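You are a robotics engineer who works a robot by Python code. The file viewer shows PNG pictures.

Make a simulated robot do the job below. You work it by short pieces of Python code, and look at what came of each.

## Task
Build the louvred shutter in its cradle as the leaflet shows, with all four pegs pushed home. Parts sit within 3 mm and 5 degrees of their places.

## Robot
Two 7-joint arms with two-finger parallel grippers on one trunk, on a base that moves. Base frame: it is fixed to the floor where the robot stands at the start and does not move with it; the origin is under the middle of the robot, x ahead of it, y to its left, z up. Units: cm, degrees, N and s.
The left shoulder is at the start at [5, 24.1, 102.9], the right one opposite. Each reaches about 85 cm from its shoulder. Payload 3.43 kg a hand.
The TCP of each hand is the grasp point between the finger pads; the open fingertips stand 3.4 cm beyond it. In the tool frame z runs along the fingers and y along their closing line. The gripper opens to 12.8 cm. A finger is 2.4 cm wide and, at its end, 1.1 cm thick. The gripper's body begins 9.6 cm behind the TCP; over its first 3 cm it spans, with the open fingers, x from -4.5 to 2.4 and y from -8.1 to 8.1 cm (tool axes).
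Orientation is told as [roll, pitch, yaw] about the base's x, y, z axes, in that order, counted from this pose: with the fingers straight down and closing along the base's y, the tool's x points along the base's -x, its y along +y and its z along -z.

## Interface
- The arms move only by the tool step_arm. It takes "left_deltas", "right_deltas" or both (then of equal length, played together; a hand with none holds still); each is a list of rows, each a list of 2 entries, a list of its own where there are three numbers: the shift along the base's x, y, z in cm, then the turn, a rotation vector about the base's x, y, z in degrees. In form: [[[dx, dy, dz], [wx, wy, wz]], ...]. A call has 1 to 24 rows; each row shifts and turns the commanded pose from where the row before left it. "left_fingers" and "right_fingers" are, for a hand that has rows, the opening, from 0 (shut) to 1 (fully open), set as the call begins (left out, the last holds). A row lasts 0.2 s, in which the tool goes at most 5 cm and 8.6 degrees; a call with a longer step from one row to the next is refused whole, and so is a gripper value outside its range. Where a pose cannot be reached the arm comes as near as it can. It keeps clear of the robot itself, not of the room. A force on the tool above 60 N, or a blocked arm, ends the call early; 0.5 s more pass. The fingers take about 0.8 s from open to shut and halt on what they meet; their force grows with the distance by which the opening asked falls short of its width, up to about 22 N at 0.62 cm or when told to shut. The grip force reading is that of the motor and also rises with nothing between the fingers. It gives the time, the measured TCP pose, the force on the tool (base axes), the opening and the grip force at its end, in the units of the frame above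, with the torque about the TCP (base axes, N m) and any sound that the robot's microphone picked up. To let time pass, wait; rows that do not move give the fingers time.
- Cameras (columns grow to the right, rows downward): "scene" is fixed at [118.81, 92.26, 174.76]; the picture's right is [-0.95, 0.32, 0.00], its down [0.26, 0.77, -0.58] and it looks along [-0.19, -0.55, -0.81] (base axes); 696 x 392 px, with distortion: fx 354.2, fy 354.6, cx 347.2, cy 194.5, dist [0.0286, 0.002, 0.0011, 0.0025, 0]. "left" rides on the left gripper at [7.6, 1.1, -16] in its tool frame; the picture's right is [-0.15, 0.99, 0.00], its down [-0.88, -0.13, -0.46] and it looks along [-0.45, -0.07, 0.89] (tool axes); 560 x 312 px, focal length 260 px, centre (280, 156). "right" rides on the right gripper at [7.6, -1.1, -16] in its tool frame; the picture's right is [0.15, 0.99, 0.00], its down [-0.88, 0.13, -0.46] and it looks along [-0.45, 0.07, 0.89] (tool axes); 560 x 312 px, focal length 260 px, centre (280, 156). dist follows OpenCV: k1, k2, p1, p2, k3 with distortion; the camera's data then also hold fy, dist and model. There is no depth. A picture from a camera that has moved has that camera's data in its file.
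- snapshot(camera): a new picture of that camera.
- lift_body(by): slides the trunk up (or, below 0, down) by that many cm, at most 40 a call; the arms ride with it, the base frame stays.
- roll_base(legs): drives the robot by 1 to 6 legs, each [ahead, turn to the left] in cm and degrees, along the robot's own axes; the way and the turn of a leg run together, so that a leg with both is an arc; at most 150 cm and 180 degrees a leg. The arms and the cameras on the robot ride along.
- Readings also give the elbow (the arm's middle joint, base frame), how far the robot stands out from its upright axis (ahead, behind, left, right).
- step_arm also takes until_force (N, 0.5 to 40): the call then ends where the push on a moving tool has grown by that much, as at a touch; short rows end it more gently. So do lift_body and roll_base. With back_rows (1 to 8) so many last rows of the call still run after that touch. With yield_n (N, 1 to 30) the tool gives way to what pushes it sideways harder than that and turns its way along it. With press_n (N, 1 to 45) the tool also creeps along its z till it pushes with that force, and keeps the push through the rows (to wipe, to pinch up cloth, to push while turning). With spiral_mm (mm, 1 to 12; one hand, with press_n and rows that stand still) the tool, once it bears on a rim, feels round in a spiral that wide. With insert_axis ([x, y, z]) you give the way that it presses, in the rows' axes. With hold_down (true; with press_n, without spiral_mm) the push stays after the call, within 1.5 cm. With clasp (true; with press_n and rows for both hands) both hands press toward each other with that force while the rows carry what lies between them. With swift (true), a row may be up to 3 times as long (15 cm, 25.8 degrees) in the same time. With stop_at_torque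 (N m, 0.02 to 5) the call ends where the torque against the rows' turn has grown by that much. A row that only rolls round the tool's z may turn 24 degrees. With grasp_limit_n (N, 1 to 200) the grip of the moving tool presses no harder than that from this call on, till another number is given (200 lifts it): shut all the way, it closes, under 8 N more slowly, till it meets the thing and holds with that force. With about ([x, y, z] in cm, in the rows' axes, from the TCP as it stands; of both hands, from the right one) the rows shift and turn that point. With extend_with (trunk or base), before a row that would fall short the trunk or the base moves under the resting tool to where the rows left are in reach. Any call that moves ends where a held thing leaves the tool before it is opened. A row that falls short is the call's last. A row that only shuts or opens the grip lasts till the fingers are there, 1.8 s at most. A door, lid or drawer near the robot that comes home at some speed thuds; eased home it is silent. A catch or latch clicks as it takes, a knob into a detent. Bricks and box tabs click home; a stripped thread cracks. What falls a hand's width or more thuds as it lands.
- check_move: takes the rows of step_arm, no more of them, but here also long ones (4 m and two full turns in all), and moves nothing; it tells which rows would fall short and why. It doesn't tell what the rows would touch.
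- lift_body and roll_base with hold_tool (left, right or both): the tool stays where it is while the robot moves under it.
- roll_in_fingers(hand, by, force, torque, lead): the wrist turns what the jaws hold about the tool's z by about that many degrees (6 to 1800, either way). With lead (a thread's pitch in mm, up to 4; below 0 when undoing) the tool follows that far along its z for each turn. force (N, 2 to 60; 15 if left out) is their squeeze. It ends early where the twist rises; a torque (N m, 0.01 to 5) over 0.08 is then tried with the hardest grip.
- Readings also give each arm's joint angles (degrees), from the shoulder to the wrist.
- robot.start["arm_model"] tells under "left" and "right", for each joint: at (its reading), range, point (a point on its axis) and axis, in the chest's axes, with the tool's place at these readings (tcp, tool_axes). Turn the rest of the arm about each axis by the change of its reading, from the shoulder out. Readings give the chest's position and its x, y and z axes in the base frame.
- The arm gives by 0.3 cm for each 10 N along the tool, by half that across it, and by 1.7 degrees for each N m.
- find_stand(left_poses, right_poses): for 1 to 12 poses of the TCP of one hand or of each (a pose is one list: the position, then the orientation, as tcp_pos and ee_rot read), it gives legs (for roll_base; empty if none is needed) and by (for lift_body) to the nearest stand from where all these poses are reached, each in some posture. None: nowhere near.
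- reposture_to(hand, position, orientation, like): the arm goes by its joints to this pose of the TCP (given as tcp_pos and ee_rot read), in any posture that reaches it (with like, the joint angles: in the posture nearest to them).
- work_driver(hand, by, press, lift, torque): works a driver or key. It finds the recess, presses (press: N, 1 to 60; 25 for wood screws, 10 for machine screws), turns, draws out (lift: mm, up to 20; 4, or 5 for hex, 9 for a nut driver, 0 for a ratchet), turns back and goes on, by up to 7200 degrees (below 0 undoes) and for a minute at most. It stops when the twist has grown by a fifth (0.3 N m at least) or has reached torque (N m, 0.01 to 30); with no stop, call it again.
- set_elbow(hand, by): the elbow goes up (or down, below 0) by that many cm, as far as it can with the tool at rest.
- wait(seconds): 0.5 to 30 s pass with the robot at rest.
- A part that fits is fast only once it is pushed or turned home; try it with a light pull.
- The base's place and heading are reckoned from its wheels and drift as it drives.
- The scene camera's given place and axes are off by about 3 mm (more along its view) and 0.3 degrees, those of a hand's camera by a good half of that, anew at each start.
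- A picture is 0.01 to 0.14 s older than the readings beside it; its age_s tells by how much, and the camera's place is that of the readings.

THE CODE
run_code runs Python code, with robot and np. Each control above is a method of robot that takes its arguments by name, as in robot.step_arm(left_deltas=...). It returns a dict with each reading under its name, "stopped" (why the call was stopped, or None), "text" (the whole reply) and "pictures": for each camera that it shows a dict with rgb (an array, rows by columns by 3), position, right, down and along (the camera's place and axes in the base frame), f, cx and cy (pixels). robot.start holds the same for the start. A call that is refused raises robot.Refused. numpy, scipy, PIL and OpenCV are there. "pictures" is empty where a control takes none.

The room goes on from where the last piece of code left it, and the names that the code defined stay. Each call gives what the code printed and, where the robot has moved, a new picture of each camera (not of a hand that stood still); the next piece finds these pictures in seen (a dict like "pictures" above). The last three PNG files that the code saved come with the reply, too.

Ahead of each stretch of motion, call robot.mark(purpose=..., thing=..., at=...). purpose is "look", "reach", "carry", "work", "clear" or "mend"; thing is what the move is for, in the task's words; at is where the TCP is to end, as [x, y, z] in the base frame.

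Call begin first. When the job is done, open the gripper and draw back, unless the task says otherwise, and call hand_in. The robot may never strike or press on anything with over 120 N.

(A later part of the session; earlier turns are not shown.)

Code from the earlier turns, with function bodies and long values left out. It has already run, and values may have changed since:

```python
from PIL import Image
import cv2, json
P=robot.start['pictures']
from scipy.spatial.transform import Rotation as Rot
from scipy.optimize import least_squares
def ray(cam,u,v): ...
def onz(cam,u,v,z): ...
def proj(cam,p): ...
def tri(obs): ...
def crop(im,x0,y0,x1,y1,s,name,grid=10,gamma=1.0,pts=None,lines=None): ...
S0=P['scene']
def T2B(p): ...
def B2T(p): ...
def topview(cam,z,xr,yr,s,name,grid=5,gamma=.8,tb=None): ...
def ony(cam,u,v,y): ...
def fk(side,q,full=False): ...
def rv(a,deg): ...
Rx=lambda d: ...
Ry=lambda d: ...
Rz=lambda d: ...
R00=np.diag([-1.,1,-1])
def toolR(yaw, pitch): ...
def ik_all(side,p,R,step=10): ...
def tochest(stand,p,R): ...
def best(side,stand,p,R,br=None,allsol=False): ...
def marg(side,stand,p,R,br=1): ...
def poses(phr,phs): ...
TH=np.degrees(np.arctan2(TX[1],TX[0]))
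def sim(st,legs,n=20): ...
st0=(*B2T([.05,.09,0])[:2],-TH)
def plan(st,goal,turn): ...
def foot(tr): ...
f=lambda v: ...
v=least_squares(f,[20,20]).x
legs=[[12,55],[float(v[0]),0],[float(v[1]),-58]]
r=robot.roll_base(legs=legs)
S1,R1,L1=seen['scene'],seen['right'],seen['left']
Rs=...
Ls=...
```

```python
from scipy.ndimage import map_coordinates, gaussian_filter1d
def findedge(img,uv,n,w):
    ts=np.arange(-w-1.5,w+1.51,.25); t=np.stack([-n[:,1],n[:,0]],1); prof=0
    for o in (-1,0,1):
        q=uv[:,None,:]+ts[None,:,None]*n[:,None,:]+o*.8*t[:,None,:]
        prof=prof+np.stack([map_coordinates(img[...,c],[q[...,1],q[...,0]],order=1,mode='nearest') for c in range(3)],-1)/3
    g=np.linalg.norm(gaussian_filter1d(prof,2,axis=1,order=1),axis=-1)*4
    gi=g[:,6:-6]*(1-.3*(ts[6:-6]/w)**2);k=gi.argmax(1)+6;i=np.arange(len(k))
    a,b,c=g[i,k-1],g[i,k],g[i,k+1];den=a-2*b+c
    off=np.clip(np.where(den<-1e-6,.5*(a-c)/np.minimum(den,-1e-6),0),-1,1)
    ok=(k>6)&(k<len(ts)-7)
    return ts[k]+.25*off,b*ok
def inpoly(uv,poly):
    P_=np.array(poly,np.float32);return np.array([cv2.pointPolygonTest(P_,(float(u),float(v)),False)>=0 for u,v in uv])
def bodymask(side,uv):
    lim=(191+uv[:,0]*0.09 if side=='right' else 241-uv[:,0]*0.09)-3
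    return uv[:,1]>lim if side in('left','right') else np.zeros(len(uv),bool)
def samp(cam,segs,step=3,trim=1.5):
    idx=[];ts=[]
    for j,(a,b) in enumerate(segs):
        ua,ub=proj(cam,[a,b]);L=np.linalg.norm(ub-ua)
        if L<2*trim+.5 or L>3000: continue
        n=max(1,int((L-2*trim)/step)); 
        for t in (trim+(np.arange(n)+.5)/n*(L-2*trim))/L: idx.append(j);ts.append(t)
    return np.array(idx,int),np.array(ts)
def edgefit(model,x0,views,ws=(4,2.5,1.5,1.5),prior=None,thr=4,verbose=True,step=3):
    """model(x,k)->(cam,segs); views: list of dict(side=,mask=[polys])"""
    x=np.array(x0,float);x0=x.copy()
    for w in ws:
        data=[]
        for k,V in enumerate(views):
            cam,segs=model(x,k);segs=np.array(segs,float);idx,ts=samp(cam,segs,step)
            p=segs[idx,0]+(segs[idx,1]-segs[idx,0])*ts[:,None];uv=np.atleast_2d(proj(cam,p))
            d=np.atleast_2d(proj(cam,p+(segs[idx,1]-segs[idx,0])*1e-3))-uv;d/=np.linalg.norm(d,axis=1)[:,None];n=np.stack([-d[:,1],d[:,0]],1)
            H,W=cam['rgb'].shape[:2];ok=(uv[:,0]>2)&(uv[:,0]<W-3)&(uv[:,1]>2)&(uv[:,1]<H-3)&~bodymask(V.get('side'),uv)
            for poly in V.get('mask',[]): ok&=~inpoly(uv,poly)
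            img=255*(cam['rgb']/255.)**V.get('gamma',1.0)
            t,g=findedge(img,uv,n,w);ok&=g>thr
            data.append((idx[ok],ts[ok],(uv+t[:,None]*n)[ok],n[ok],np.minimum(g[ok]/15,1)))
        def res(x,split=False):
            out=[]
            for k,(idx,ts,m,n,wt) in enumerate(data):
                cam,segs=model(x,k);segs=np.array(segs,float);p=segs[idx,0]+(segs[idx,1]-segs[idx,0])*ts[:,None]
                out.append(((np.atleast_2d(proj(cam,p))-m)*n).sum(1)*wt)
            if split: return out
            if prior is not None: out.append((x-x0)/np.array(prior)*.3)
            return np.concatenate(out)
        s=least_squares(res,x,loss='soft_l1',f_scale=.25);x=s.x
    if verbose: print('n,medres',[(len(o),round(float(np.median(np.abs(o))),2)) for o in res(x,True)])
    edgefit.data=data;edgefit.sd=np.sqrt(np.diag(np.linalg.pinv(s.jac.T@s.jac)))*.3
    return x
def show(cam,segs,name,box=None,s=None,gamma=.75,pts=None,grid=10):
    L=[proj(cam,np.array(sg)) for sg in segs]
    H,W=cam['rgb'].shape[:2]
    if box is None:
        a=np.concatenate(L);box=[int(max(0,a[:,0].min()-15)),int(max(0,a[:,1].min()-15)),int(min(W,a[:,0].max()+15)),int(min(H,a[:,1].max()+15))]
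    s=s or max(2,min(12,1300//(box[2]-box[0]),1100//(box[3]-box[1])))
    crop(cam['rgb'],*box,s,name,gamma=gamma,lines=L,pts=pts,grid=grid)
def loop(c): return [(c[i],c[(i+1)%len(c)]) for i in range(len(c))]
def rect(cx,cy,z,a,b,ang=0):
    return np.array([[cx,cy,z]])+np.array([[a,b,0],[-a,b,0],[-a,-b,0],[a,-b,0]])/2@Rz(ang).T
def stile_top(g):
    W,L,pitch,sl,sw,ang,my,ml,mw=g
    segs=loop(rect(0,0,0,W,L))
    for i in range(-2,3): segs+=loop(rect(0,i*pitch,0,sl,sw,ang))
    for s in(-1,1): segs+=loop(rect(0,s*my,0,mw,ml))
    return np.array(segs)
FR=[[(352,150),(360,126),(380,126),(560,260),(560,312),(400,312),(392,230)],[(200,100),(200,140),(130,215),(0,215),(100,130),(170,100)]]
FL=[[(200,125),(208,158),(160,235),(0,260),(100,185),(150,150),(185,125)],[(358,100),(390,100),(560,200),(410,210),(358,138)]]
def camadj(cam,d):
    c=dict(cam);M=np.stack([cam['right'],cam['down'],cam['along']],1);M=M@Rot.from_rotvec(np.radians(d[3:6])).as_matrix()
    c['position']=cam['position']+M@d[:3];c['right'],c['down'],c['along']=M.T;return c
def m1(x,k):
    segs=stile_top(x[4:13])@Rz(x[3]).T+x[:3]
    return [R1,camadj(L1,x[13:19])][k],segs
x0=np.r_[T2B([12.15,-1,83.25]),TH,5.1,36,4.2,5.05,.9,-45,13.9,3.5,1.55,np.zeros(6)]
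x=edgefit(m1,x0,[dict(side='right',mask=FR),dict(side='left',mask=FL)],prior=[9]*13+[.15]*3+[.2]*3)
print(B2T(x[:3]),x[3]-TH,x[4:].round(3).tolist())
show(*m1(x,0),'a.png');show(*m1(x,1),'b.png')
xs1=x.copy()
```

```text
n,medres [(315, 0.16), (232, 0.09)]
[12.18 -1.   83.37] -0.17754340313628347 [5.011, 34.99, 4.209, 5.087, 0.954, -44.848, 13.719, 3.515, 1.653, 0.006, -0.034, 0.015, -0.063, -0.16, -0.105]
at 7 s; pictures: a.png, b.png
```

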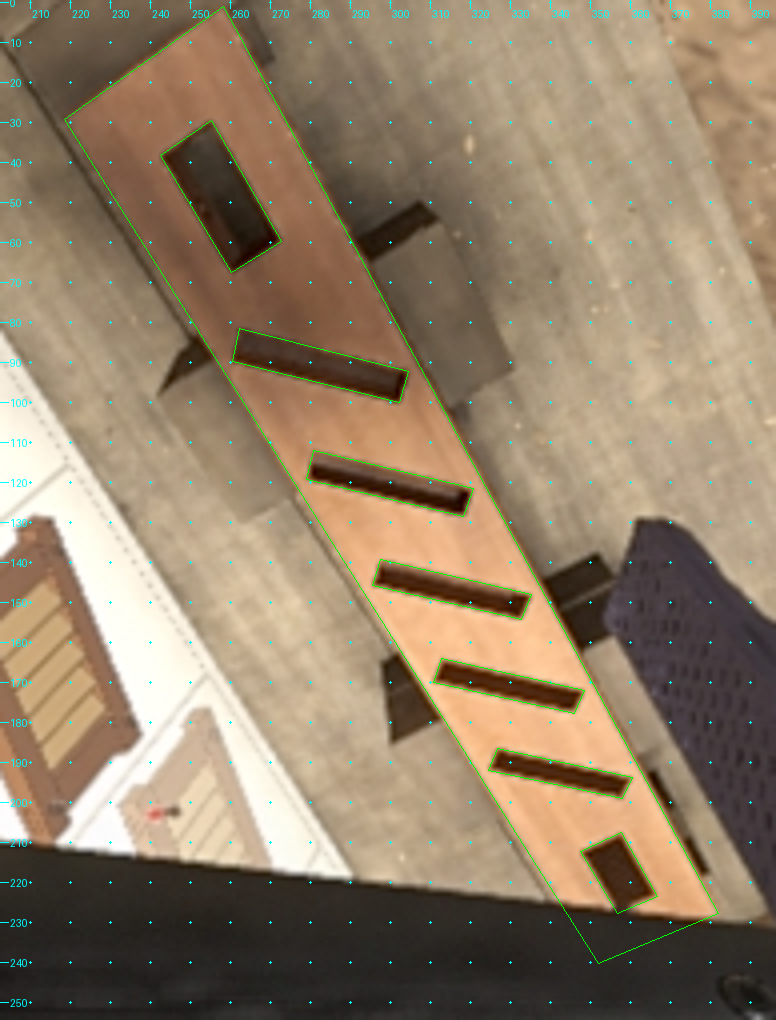

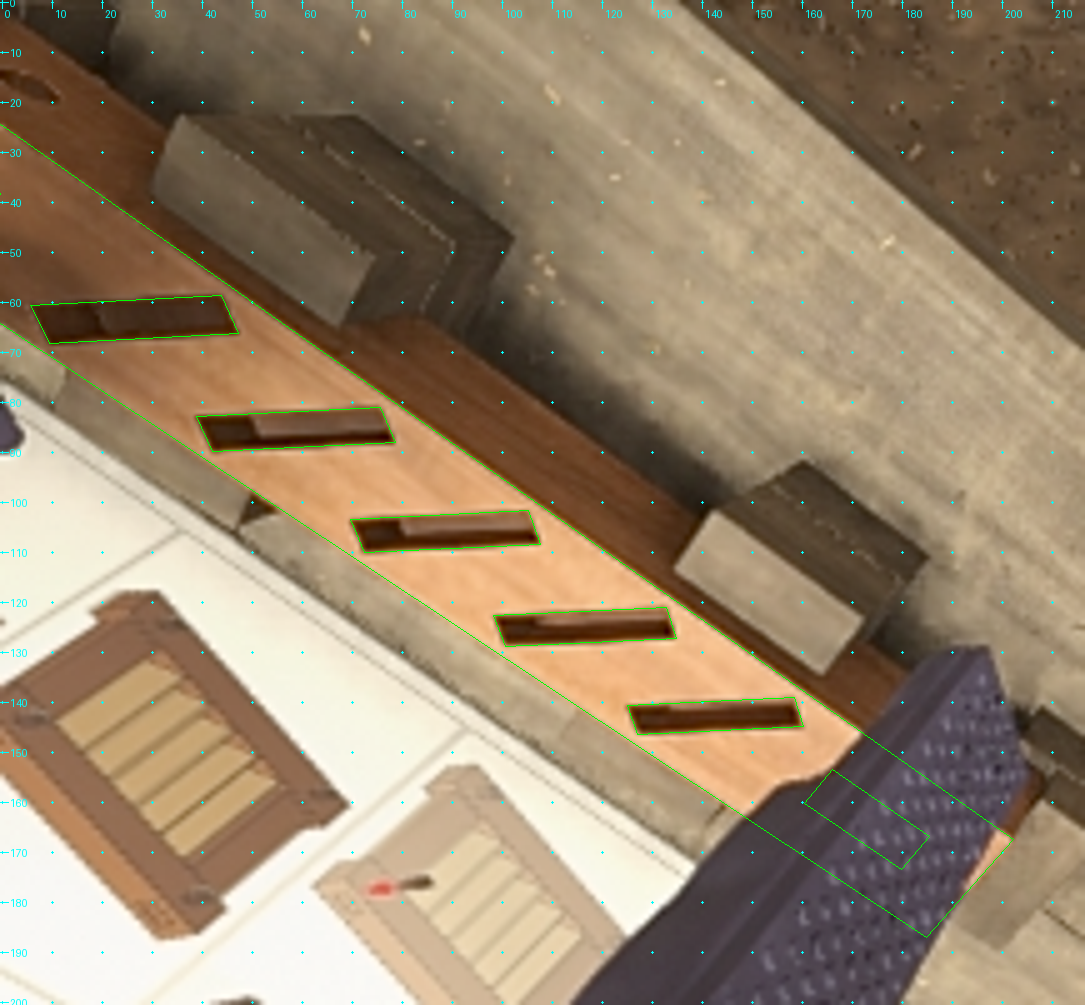

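```python
G=xs1[4:13].copy();G[0]=5;G[1]=35;G[2]=4.2;G[5]=-45;G[6]=13.7
ZS=83.35
class Fr:
    def __init__(s,o,yaw): s.o=np.array([o[0],o[1],0.]);s.yaw=yaw;s.R=Rz(yaw)
    def B(s,p): return s.o+np.array(p,float)@s.R.T
    def C(s,p): return (np.array(p,float)-s.o)@s.R
    def cam(s,c):
        c=dict(c);c['position']=s.C(c['position'])
        for k in('right','down','along'): c[k]=np.array(c[k])@s.R
        return c
F=Fr(xs1[:2],xs1[3])
xS=edgefit(lambda x,k:(S0,stile_top(G)@Rz(x[2]).T+[x[0],x[1],ZS]),[*T2B([13.2,.2,0])[:2],TH],[{}],ws=(3,2,1.2,1.2))
print(B2T([xS[0],xS[1],0]),xS[2]-TH)
FS=Fr(xS[:2],xS[2]);S0c=FS.cam(S0);R1c=F.cam(R1);L1c=F.cam(camadj(L1,xs1[13:19]))
show(S0c,stile_top(G)+[0,0,ZS],'a.png')
ident=lambda p:p
topview(S0c,79.5,(-15,50),(-58,-15),20,'b.png',grid=2,tb=ident);
crop(R1['rgb'],0,0,130,130,9,'c.png',gamma=.7)
def onplane(cam,u,v,ax,val):
    o,d=ray(cam,u,v);return o+d*(val-o[ax])/d[ax]
print('stile bottom',onplane(L1c,100,75.5,0,-2.5),'hole',onplane(L1c,4,16.5,0,-2.5),onplane(S0c,323.5,230,0,-2.5),onplane(S0c,371,173,0,-2.5))
print('block',tri([(L1c,36.5,22.5),(R1c,312.5,55.5)]),tri([(L1c,74.5,50.5),(R1c,331,92)]),tri([(L1c,102.5,47),(S0c,361.5,202)]))
print('leaf corner',tri([(R1c,178,43.5),(S0c,350.7,157)]))
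print('robot',F.C([50.02,40.01,0]),-2.3-F.yaw)
```

```text
n,medres [(103, 0.08)]
[13.52  0.26  0.  ] -0.2626584241079186
stile bottom [-2.5  -2.27 79.07] hole [ -2.5  -13.73  81.32] [-2.5  13.58 81.45] [ -2.5  -13.62  81.12]
block (array([-4.94, -9.94, 82.01]), [0.07, 0.07]) (array([-4.94, -5.05, 81.99]), [0.06, 0.06]) (array([-3.93, -5.92, 73.98]), [0.09, 0.09])
leaf corner (array([  9.69, -19.58,  76.04]), [0.08, 0.08])
robot [-36.95 -30.81   0.  ] 50.77539419617343
at 7 s; pictures: a.png, b.png, c.png
```

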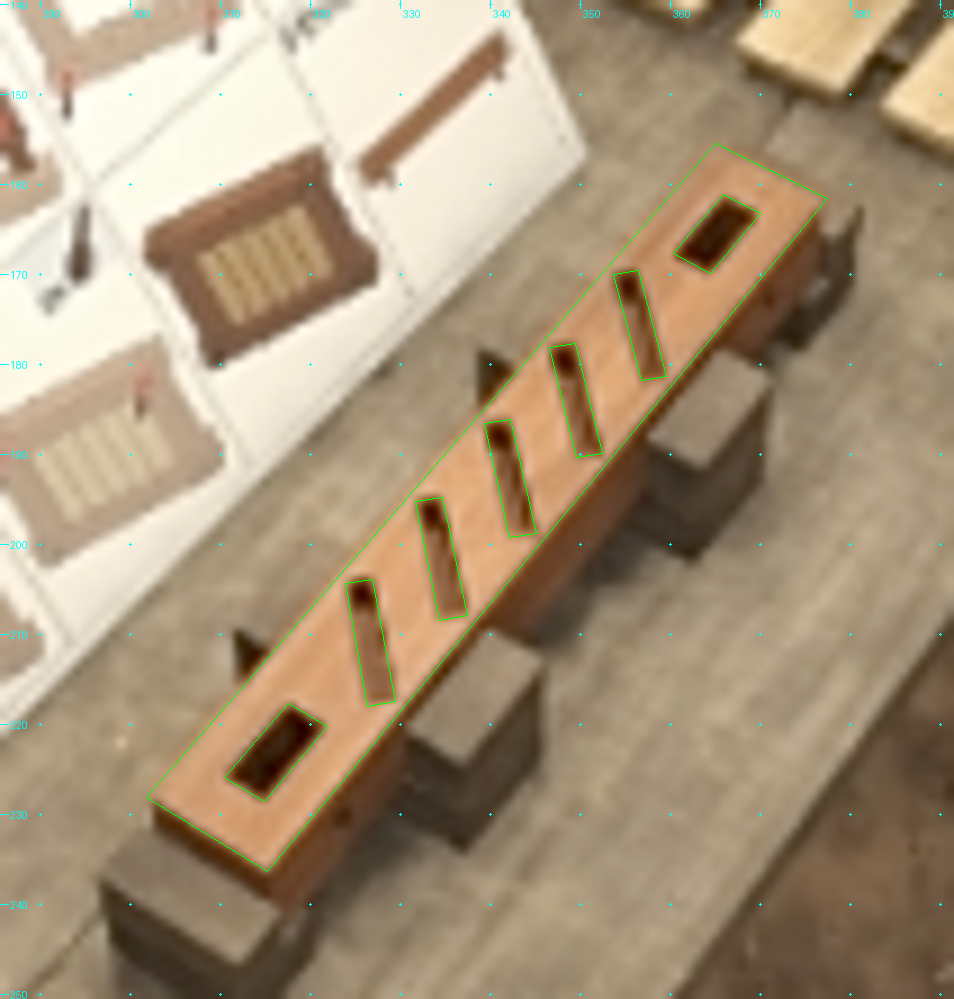

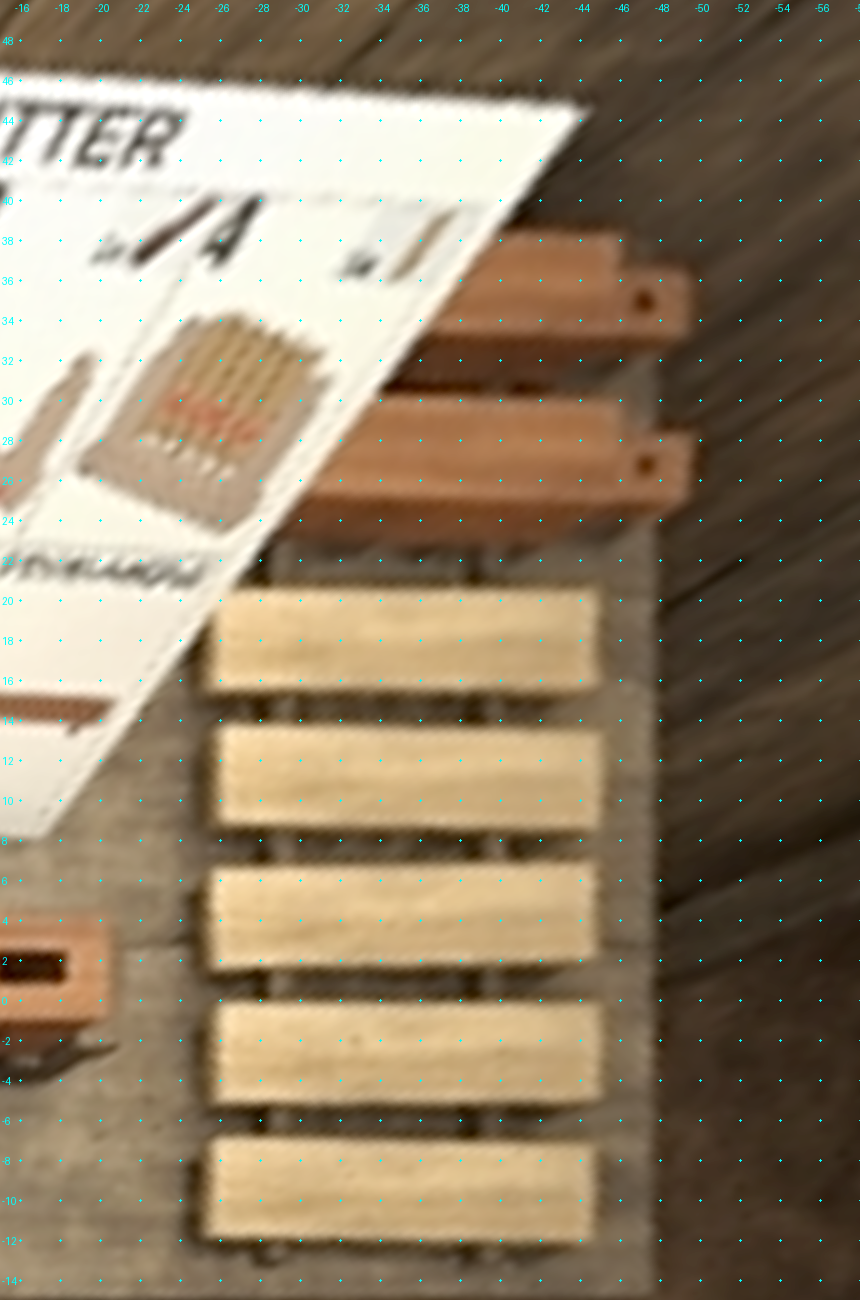

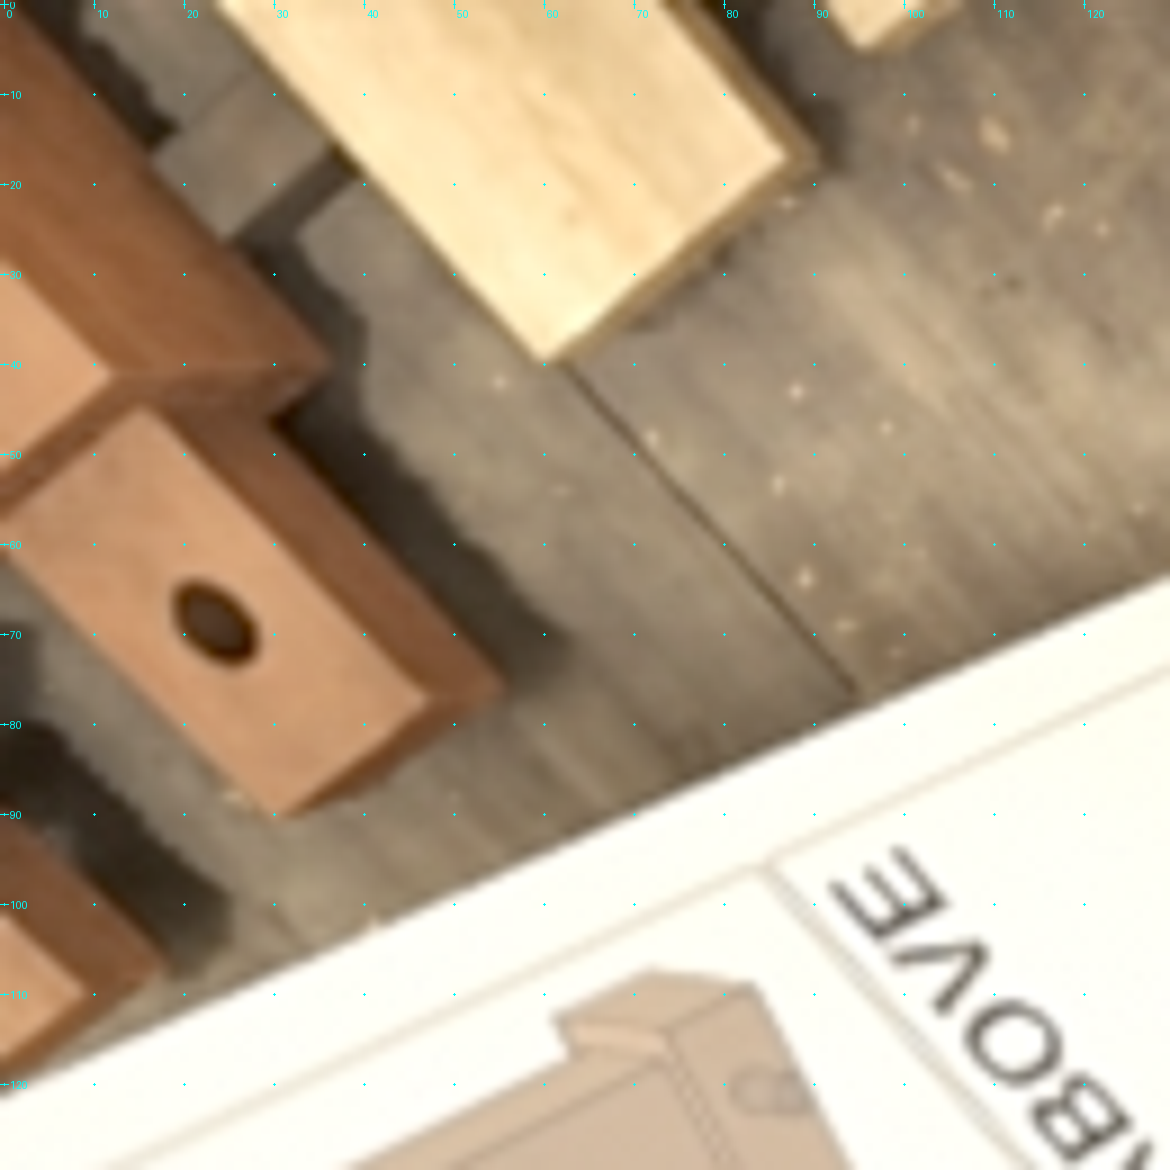

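```python
def boxedges(lo,hi,campos,skip=()):
    lo=np.array(lo,float);hi=np.array(hi,float);segs=[]
    vis={}
    for a in range(3): vis[(a,0)]=campos[a]<lo[a];vis[(a,1)]=campos[a]>hi[a]
    for a in range(3):
        b,c=[i for i in range(3) if i!=a]
        for sb in(0,1):
            for sc in(0,1):
                if (vis[(b,sb)] or vis[(c,sc)]):
                    p=np.zeros(3);p[b]=(lo,hi)[sb][b];p[c]=(lo,hi)[sc][c];q=p.copy();p[a]=lo[a];q[a]=hi[a];segs.append((p,q))
    return segs
def circle(c,r,ax,n=10):
    t=np.arange(n)*2*np.pi/n;u,v=[np.eye(3)[i] for i in range(3) if i!=ax]
    r=r/((1+np.cos(np.pi/n))/2)
    return loop(np.array(c)+r*(np.cos(t)[:,None]*u+np.sin(t)[:,None]*v))
def f(x):
    X,Y,zb,T,W,tw,tt,tl,Ysl,Xs,zs,ts,hy,L=x; zc=zb+T/2
    pr=[((X-W/2,Y,zb+T),(12,41)),((X-W/2,Y,zb),(36.3,39.8)),((X-tw/2,Y,zc+tt/2),(15.3,44.5)),((X-tw/2,Y,zc-tt/2),(29.3,46)),((X-tw/2,Y+tl,zc+tt/2),(47,77.5)),((X-tw/2,Y+tl,zc-tt/2),(55.7,76)),((X+tw/2,Y+tl,zc+tt/2),(30.3,90.5)),((X,Y+hy,zc+tt/2),(23.5,69)),
        ((Xs+2.47,Ysl,zs),(60,40)),((Xs-2.47,Ysl,zs),(86.7,17)),((Xs-2.47,Ysl,zs-ts),(91,17.2))]
    r=[proj(R1c,p)-uv for p,uv in pr]
    ps=[((X,Y-L-hy,zc+tt/2),(354.2,93)),((X+tw/2,Y-L-tl,zc+tt/2),(354.5,88.5)),((X-tw/2,Y-L-tl,zc+tt/2),(360.5,91.8)),((X+W/2,Y-L,zb+T),(345.8,92)),((Xs+2.47,Ysl-20,zs),(363.5,101.7)),((Xs-2.47,Ysl-20,zs),(373.5,106))]
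    r+=[proj(S0c,p)-uv for p,uv in ps]
    return np.r_[np.concatenate(r),(zs-ts-zb)*30]
s=least_squares(f,[27,-30,76,4,5,3.4,1.5,4.4,-27,18,77,.8,2.2,17]);print(s.x,s.fun)
for uv in [(9,109.5)]: print('far rail tenon corner',onz(R1c,*uv,s.x[2]+s.x[3]/2+s.x[6]/2), onz(S0c,337.8,86,s.x[2]+s.x[3]/2+s.x[6]/2))
print('slats',[onz(S0c,*uv,s.x[10]) for uv in [(436,134),(424.5,128.8),(411,165.3),(399.5,159.5)]])
print('wall',onz(S0c,178,361,0),'tab',onz(S0c,132,261,75),onz(S0c,445.5,131.5,75),onz(S0c,270.5,374.5,75))
print('stile2',[onz(S0c,*uv,80.4) for uv in [(216.5,181.5),(229,187.5)]])
print('leaf',onz(S0c,271,235.5,75.5),onz(S0c,229.5,205,75.2),[ (onz(S0c,215,158.5,z),onz(S0c,316,81.5,z)) for z in (100,102)])
```

```text
[ 27.43 -29.27  76.65   3.49   4.77   3.21   1.75   4.49 -27.49  19.36  77.41   0.76   2.29  16.29] [ 0.59  1.05  0.7   0.57 -0.16  0.65 -1.81 -1.85 -0.34 -0.08  1.3  -0.96  0.61 -0.33  0.15 -0.17  0.31 -0.32  0.02  0.37 -0.32  0.3  -0.72 -0.87
 -1.29 -0.51 -0.94 -1.09 -0.12 -0.71  0.6  -0.58  0.68 -0.46 -0.05]
far rail tenon corner [ 33.94 -24.64  79.27] [ 35.19 -47.48  79.27]
slats [array([-11.47, -46.75,  77.41]), array([ -6.52, -46.84,  77.41]), array([-11.05, -27.41,  77.41]), array([ -6.28, -27.52,  77.41])]
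wall [43.33 69.31  0.  ] tab [41.78 52.03 75.  ] [-13.28 -52.6   75.  ] [-13.76  51.96  75.  ]
stile2 [array([38.9 , 18.25, 80.4 ]), array([33.6, 17.7, 80.4])]
leaf [12.47 22.   75.5 ] [32.09 20.9  75.2 ] [(array([ 29.14,  20.2 , 100.  ]), array([ 26.58, -23.22, 100.  ])), (array([ 27.32,  21.11, 102.  ]), array([ 24.83, -21.15, 102.  ]))]
at 7 s; pictures: none, as the robot has not moved
```

```python
def standC(r): 
    return (*F.C(r['chest position'])[:2],r['robot x, y, heading'][2]-F.yaw,r['chest position'][2])
st=standC(r);print(st)
for ph in (20,25,30):
  for z in (103,108,113,118,123):
    s_=(*st[:3],z)
    Ps=[((27.6,-43,79),toolR(-90,ph-90)),((34.5,-43,79),toolR(-90,ph-90)),((34.5,-53,85),toolR(-90,ph-90)),((-1.3,13.7,97),toolR(0,ph)),((-1.3,13.7,103),toolR(0,ph)),((-1.3,-13.7,97),toolR(0,ph)),((-1.3,-13.7,103),toolR(0,ph)),((-9,-47,78),toolR(-90,ph-90)),((0,8.4,101),toolR(45,ph)),((0,-8.4,101),toolR(45,ph))]
    print(ph,z,[round(marg('right',s_,p,R)) for p,R in Ps])
```

```text
(np.float64(-37.36459812483784), np.float64(-30.637106142659995), np.float64(50.77539419617343), 102.93)
20 103 [41, 31, 7, 12, 6, 22, 17, 6, 32, 26]
20 108 [30, 30, -1, 14, 11, 18, 21, 6, 36, 22]
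20 113 [33, -1, -1, 16, 14, 14, 18, 8, 35, 18]
20 118 [37, -1, -1, 17, 16, 13, 15, 12, 39, 15]
20 123 [19, -1, -1, 17, 17, 14, 13, 15, 38, 14]
25 103 [40, 37, 14, 11, 6, 21, 19, 7, 34, 24]
25 108 [35, 35, -1, 13, 11, 16, 22, 6, 37, 18]
25 113 [33, 29, -1, 15, 13, 13, 17, 7, 36, 14]
25 118 [36, -1, -1, 15, 15, 12, 14, 11, 39, 11]
25 123 [34, -1, -1, 15, 15, 13, 12, 13, 38, 11]
30 103 [37, 40, 19, 10, 6, 19, 16, 6, 36, 20]
30 108 [43, 39, 18, 12, 10, 15, 20, 6, 38, 14]
30 113 [32, 37, -1, 13, 12, 13, 16, 6, 36, 10]
30 118 [35, 17, -1, 13, 13, 12, 13, 9, 39, 8]
30 123 [43, -1, -1, 13, 13, 13, 12, 12, 38, 7]
at 7 s; pictures: none, as the robot has not moved
```

```python
from scipy.interpolate import CubicSpline, PchipInterpolator
from scipy.spatial.transform import RotationSpline, Slerp
last=r
def poseB(side,rd=None):
    rd=rd or last; e=rd[side+'_ee_rot']
    return np.array(rd[side+'_tcp_pos'],float),Rz(e[2])@Ry(e[1])@Rx(e[0])@R00
def pose(side,rd=None):
    p,R=poseB(side,rd);return F.C(p),F.R.T@R
def toolcam(side,cam,rd):
    p,R=poseB(side,rd);c=dict(cam);c['position']=R.T@(cam['position']-p)
    for k in('right','down','along'): c[k]=R.T@cam[k]
    return c
TC={s:toolcam(s,P[s],robot.start) for s in('left','right')}
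for s in TC: print(s,[TC[s][k].round(4).tolist() for k in('position','right','down','along')])
for uv in [(197,128.5),(188,128.5),(166,153),(156,155.5),(130,178),(100,210),(205,154),(165,225)]:
    print(uv,onplane(TC['left'],*uv,0,1.2),onplane(TC['left'],*uv,1,-6.39))
def rotdeg(Ra,Rb): return Rot.from_matrix(Rb@Ra.T).as_rotvec(degrees=True)
def dense(start,wps,n=40):
    Ps=np.array([start[0]]+[w[0] for w in wps],float);Rs=[start[1]]+[w[1] for w in wps]
    c=[max(np.linalg.norm(Ps[i+1]-Ps[i])/5,np.linalg.norm(rotdeg(Rs[i],Rs[i+1]))/8.6,1e-3) for i in range(len(wps))]
    t=np.r_[0,np.cumsum(c)];tt=np.linspace(0,t[-1],n*len(wps)+1)
    pp=PchipInterpolator(t,Ps)(tt)
    rr=Slerp(t,Rot.from_matrix(Rs))(tt)
    if len(wps)>1:
        q=rr.as_quat()
        for i in range(1,len(q)):
            if q[i]@q[i-1]<0:q[i]*=-1
        k=n//3;qe=np.r_[2*q[0]-q[k:0:-1],q,2*q[-1]-q[-2:-k-2:-1]]
        q=np.stack([np.convolve(qe[:,j],np.ones(2*k+1)/(2*k+1),'valid') for j in range(4)],1);rr=Rot.from_quat(q)
    return pp,rr
def plan_rows(start,wps,v=4.5,w=8.0,n=None,ease=True):
    pp,rr=dense(start,wps)
    ds=np.maximum(np.linalg.norm(np.diff(pp,axis=0),axis=1)/v,np.degrees((rr[1:]*rr[:-1].inv()).magnitude())/w)+1e-9
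    s=np.r_[0,np.cumsum(ds)];tot=s[-1]
    def prof(n):
        k=np.ones(n)
        if ease and n>=3: k[0]=.55;k[-1]=.4
        if ease and n>=6: k[-2]=.75
        return k
    m=1
    while prof(m).sum()<tot-1e-6:m+=1
    n=max(n or 0,m);k=prof(n);ss=np.r_[0,np.cumsum(k)]/k.sum()*tot;ss=np.clip(ss,0,tot)
    Pn=np.stack([np.interp(ss,s,pp[:,j]) for j in range(3)],1);Rn=Slerp(s,rr)(ss).as_matrix()
    rows=[[(F.R@(Pn[i+1]-Pn[i])).round(4).tolist(),(F.R@rotdeg(Rn[i],Rn[i+1])).round(4).tolist()] for i in range(n)]
    return rows,Pn,Rn
def ypr(R):
    a=Rot.from_matrix(R@R00.T).as_euler('ZYX',degrees=True);return np.array([a[0],-a[1],a[2]])
def rep(rd,sides=('right',)):
    if rd.get('stopped'): print('STOPPED:',rd['stopped'])
    for s in sides:
        p,R=pose(s,rd);print(s,'t',rd['t'],'p',p,'ypr',ypr(R),'F',np.array(rd[s+'_force'])@F.R,'T',np.array(rd[s+'_ft_torque'])@F.R,'open',rd[s+'_opening'],rd[s+'_grasp_force'],'q',np.round(rd[s+'_joint angles']).astype(int).tolist(),'elb',F.C(rd[s+'_elbow']).round(0),'chest z',rd['chest position'][2])
    for l in rd['text'].split('\n'):
        if not any(l.startswith(k) for k in('t:','left_','right_','trunk tr','robot x','stands','chest','at ')): print('  >',l)
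def mkrows(plans,**kw):
    rows={s:plan_rows(pose(s),w,**kw)[0] for s,w in plans.items()}
    n=max(len(x) for x in rows.values())
    return {s:plan_rows(pose(s),w,**{**kw,'n':n})[0] for s,w in plans.items()}
def chk(plans,**kw):
    rows=mkrows(plans,**kw);n=len(next(iter(rows.values())));print('rows',n)
    if n>24:
        rows=mkrows(plans,v=9,w=16)
    print(robot.check_move(**{s+'_deltas':x for s,x in rows.items()})['text'])
def go(plans,fingers={},v=4.5,w=8.0,n=None,ease=True,quiet=False,**kw):
    global last
    rows=mkrows(plans,v=v,w=w,n=n,ease=ease);N=len(next(iter(rows.values())))
    parts=-(-N//24);sz=-(-N//parts)
    for i in range(0,N,sz):
        a={s+'_deltas':x[i:i+sz] for s,x in rows.items()}
        if i==0: a.update({s+'_fingers':float(f) for s,f in fingers.items()})
        last=robot.step_arm(**a,**kw)
        if last['stopped']: break
    if not quiet or last['stopped']: rep(last,tuple(plans))
    return last
def mark(purpose,thing,p): robot.mark(purpose=purpose,thing=thing,at=F.B(p).round(1).tolist())
print(pose('right')[0],ypr(pose('right')[1]),pose('left')[0])
PH=25
Rpick=toolR(-90,PH-90)
hd=st[2]
rel=lambda a,b,z:np.r_[np.array(st[:2])+Rz(hd)[:2,:2]@[a,b],z]
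planR=[((10,-36,99),toolR(-20,-25)),((27.6,-54,88),Rpick)]
planL=[(rel(38,38,100),toolR(hd,25))]
print(planL[0][0])
chk({'right':planR,'left':planL})
```

```text
left [[7.7322, 1.28, -15.9335], [-0.1463, 0.9893, 0.0012], [-0.8806, -0.1298, -0.4557], [-0.4506, -0.0677, 0.8901]]
right [[7.6881, -1.0919, -16.0885], [0.1465, 0.9892, 0.0029], [-0.8801, 0.1317, -0.4562], [-0.4516, 0.0643, 0.8899]]
(197, 128.5) [ 1.2  -6.5   3.79] [ 1.3  -6.39  3.5 ]
(188, 128.5) [ 1.2  -7.37  4.12] [ 1.94 -6.39  1.85]
(166, 153) [ 1.2  -7.41 -0.4 ] [ 1.97 -6.39 -2.22]
(156, 155.5) [ 1.2  -8.02 -0.59] [ 2.35 -6.39 -3.28]
(130, 178) [ 1.2  -8.36 -3.32] [ 2.53 -6.39 -5.9 ]
(100, 210) [ 1.2  -8.3  -6.18] [ 2.5  -6.39 -8.12]
(205, 154) [ 1.2  -4.45 -1.4 ] [-1.01 -6.39  3.51]
(165, 225) [ 1.2  -4.41 -7.83] [-1.07 -6.39 -5.02]
[ 0.5  -7.94 97.89] [50.78 -0.1   0.1 ] [-20.14  18.05 103.13]
[-42.77  22.83 100.  ]
rows 21
right hand would fall short: row 9, 10, 11, 12, 13, 14, 15, 16, 17, 18, 19 (row 9: joint 1, 6 at its end (1 is at the shoulder); short by 1.5 cm and 4.0 degrees; another posture of the arm reaches the last pose; with extend_with the robot looks for a place from which the rows are in reach)
at 7 s; pictures: scene
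```

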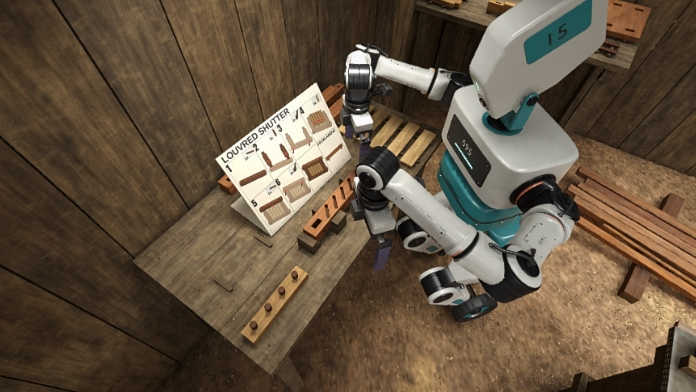

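```python
def fkC(side,q,stn=None):
    stn=stn or standC(last);tcp,Rt,pts,_=fk(side,q,True);Rb=Rz(stn[2]);o=np.array([stn[0],stn[1],stn[3]])
    return o+Rb@tcp,Rb@Rt,o+pts@Rb.T
def goalq(side,p,R,sw=None,near=None,stn=None):
    sol=best(side,stn or standC(last),p,R,1,True)
    if not sol: return None
    if sw is not None: return min(sol,key=lambda s:abs(s[0]-sw))[1]
    near=np.array(near if near is not None else last[side+'_joint angles'])
    return min(sol,key=lambda s:np.linalg.norm(s[1]-near)+6*max(0,22-s[3]))[1]
def jpath(side,p,R,k=4,sw=None,q0=None,pr=True):
    q0=np.array(q0 if q0 is not None else last[side+'_joint angles']);q1=goalq(side,p,R,sw,q0);out=[]
    if pr: print('q1',q1.round(0))
    for t in np.arange(1,k+1)/k:
        a,b,pts=fkC(side,q0+(q1-q0)*t);out.append((a,b))
        if pr: print(a,ypr(b),'wr',pts[5].round(0),'elb',pts[3].round(0))
    out[-1]=(np.array(p,float),R);return out
planR=jpath('right',(27.6,-54,88),Rpick,5)
chk({'right':planR,'left':planL})
```

```text
q1 [-51.  59.  80.  60. -52. 104. -85.]
[ 2.23 -8.14 94.46] [ 39.87 -22.58  27.18] wr [ 15. -11. 114.] elb [ 14. -35.  96.]
[  9.62 -12.97  89.14] [ 25.42 -47.73  44.25] wr [ 28. -22. 101.] elb [ 11. -43.  87.]
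[ 17.99 -24.45  83.15] [ -5.04 -68.06  41.04] wr [ 33. -41.  90.] elb [  6. -53.  84.]
[ 23.95 -40.29  81.76] [-63.46 -72.07   6.83] wr [ 31. -61.  89.] elb [  1. -62.  87.]
[ 27.61 -54.    88.01] [-90.02 -65.    -0.03] wr [ 28. -75.  98.] elb [ -1. -68.  94.]
rows 23
every row is in reach
at 7 s; pictures: scene
```

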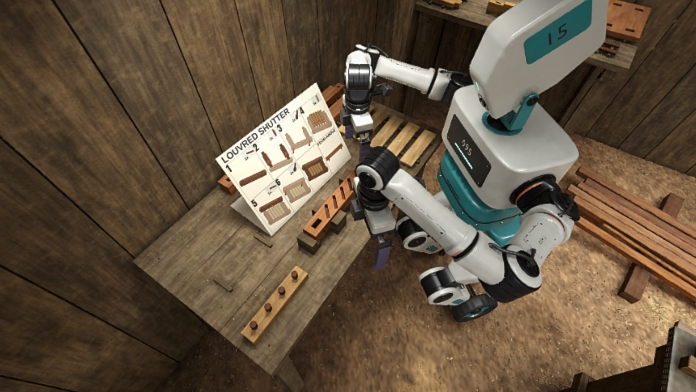

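```python
def box(lo,hi,R=np.eye(3),o=(0,0,0)):
    lo=np.array(lo,float);hi=np.array(hi,float);return (np.array(o)+R@((lo+hi)/2),R,(hi-lo)/2)
LR=Rz(-3.5)@Ry(31)
ENV={'table':box((-13.5,-52.6,66),(42,52.2,75)),'wall':box((43,-150,0),(60,150,220)),
 'leaflet':box((0,-21.2,0),(.6,21.2,30.5),LR,(10.9,1,75.5)),'leafbase':box((0,-21.2,0),(20,21.2,.6),Rz(-3.5),(10.9,1,75)),
 'stile':box((-2.5,-17.5,79),(2.5,17.5,83.35)),'blkL':box((-5,5,75),(5,10,82)),'blkR':box((-5,-10,75),(5,-5,82)),'endL':box((-3,17.5,75),(3,20,81.5)),'endR':box((-3,-20,75),(3,-17.5,81.5)),
 'slats':box((-11.6,-47.5,75),(21.9,-27.3,77.3)),'railN':box((25.1,-50.8,76),(30.1,-25,80)),'railF':box((33.2,-50.8,76),(38.2,-25,80)),
 'stile2':box((33.6,-17,76),(38.8,18,80.5)),'pegs':box((-5.5,26,75),(-.5,50,84))}
def gridpts(xs,ys,zs,r=0): return np.array([[x,y,z,r] for x in xs for y in ys for z in zs],float)
def handpts(side,op):
    h=op/2;cy=1.1 if side=='left' else -1.1
    return {'tip':gridpts((-1.2,1.2),(-h-1.1,-h,h,h+1.1),(3.4,2,.8,-.4)),'fing':gridpts((-1.2,1.2),(-h-2,-h,h,h+2),(-.4,-2,-4,-6,-8)),
     'body':gridpts((-4.5,-1,2.4),np.linspace(-8.1,8.1,7),(-9.6,-12.6)),'back':gridpts((-5,4.5),(-5.5,0,5.5),(-13,-15.5,-18)),'cam':np.array([[7.9,cy,-16.8,3.2]]),'wrist':np.array([[0,0,-23.6,5.5]])}
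def boxdist(Pp,b):
    c,R,h=b;q=np.abs((Pp[:,:3]-c)@R)-h
    return np.linalg.norm(np.maximum(q,0),axis=1)+np.minimum(q.max(1),0)-Pp[:,3]
def clear(side,p,R,op,pts=None,held=None,skip=()):
    H=handpts(side,op)
    if held is not None: H['held']=held
    H={k:np.c_[v[:,:3]@R.T+p,v[:,3]] for k,v in H.items()}
    if pts is not None:
        H['fore']=np.array([np.r_[pts[5]+(pts[3]-pts[5])*t,4.5+1.5*t] for t in np.linspace(0,1,8)]);H['upper']=np.array([np.r_[pts[3]+(pts[1]-pts[3])*t,6] for t in np.linspace(0,.8,5)])
    return {(k,e):boxdist(v,b).min() for k,v in H.items() for e,b in ENV.items() if e not in skip}
def audit(side,wps,op,held=None,skip=(),start=None,q=None,stn=None,top=5,pr=False):
    stn=stn or standC(last);rows,Pn,Rn=plan_rows(start or pose(side),wps);q=np.array(q if q is not None else last[side+'_joint angles']);worst={};ms=[]
    for i,(p,R) in enumerate(zip(Pn,Rn)):
        sol=best(side,stn,p,R,1,True);pts=None
        if sol:
            s=min(sol,key=lambda s:np.linalg.norm(s[1]-q)+3*max(0,15-s[3]));q=s[1];pts=fkC(side,q,stn)[2];ms.append(round(max(x[3] for x in sol)))
        else: ms.append(-1)
        if pr: print(i,p,ypr(R).round(0),q.round(0),None if pts is None else pts[3].round(0))
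        for k,d in clear(side,p,R,op,pts,held,skip).items():
            if d<worst.get(k,(99,))[0]: worst[k]=(round(float(d),1),i)
    print('rows',len(rows),'margins',ms,'q end',q.round(0));print(sorted(worst.items(),key=lambda kv:kv[1][0])[:top])
    return q
planR=[((8,-28,93),toolR(-5,-5)),((22,-47,89.5),toolR(-62,-35)),((27.6,-54,88),Rpick)]
audit('right',planR,12.8)
chk({'right':planR,'left':planL})
```

```text
rows 22 margins [29, 27, 25, 26, 22, 21, 18, 15, 17, 18, 19, 20, 13, 6, -1, -1, 1, 3, 5, 6, 8, 10, 11] q end [-51.  59.  80.  60. -52. 104. -85.]
[(('tip', 'railF'), (5.5, 21)), (('tip', 'leaflet'), (5.8, 9)), (('tip', 'railN'), (5.8, 18)), (('fing', 'leaflet'), (6.5, 9)), (('fing', 'wall'), (7.0, 22))]
rows 22
every row is in reach
at 7 s; pictures: scene
```

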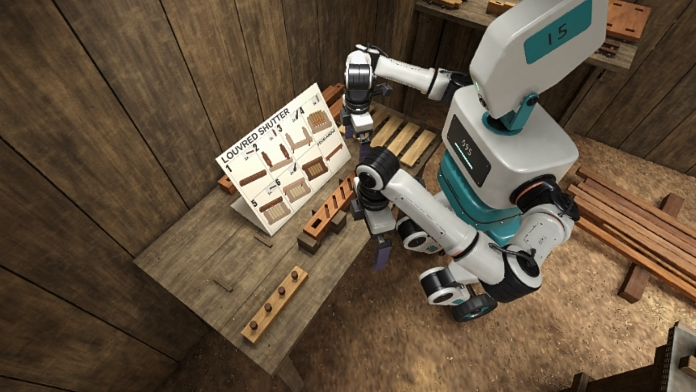

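```python
planR=[((8,-26,92),toolR(-5,-7)),((21,-43,87.5),toolR(-62,-40)),((27.6,-52,86),Rpick)]
audit('right',planR,10)
mark('reach','first rail',(27.6,-43,79))
go({'right':planR,'left':planL},{'right':.52})
```

```text
rows 21 margins [29, 27, 25, 27, 22, 22, 20, 17, 23, 24, 27, 23, 24, 24, 6, 5, 7, 9, 10, 12, 14, 14] q end [-48.  57.  75.  64. -53. 101. -85.]
[(('tip', 'railF'), (3.5, 21)), (('tip', 'railN'), (3.7, 19)), (('tip', 'leaflet'), (5.0, 9)), (('fing', 'railF'), (5.4, 20)), (('body', 'leaflet'), (5.5, 9))]
right t 11.5 p [ 27.59 -52.05  85.95] ypr [-89.42 -65.     0.4 ] F [-0.2 -0.1  0.1] T [-0.01 -0.    0.01] open 6.61 0.1 q [105, 119, -105, 64, -31, 91, -96] elb [ -2. -70.  99.] chest z 103.06
left t 11.5 p [-42.72  22.82  99.82] ypr [50.98 24.9  -0.1 ] F [-0.2  0.4 -0.2] T [ 0.01 -0.03 -0.02] open 12.78 0.1 q [124, 85, -85, 123, -82, 101, -141] elb [-74.  11. 106.] chest z 103.06
  > left joints allow a turn about the tool's z of: [30.0, -310.0]
  > right joints allow a turn about the tool's z of: [300.0, -90.0]
at 12 s; pictures: scene, right, left
```

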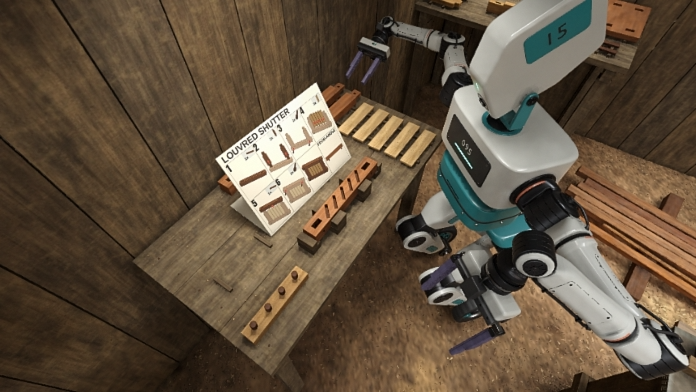

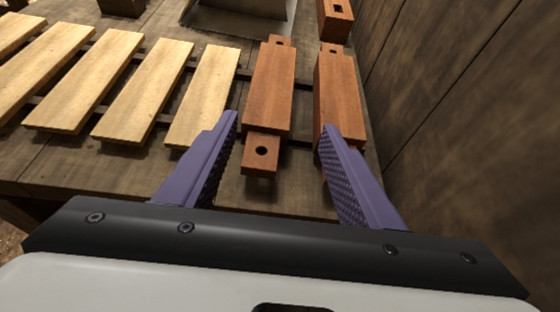

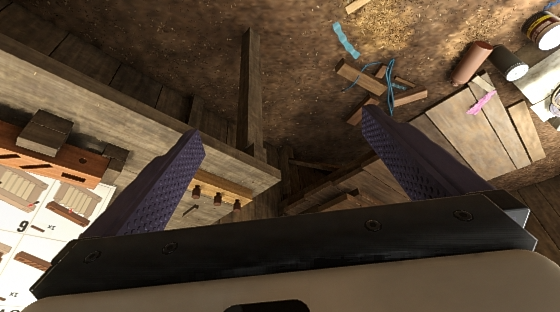

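```python
R2,L2,S2=seen['right'],seen['left'],seen['scene'];rd2=last
R2c=F.cam(R2);L2c=F.cam(camadj(L2,xs1[13:19]))
crop(R2['rgb'],220,0,400,190,6,'a.png',gamma=.65)
crop(R2['rgb'],0,0,260,170,5,'b.png',gamma=.8)
crop(L2['rgb'],0,90,300,260,4,'c.png',gamma=.7)
```

```text
at 12 s; pictures: a.png, b.png, c.png
```

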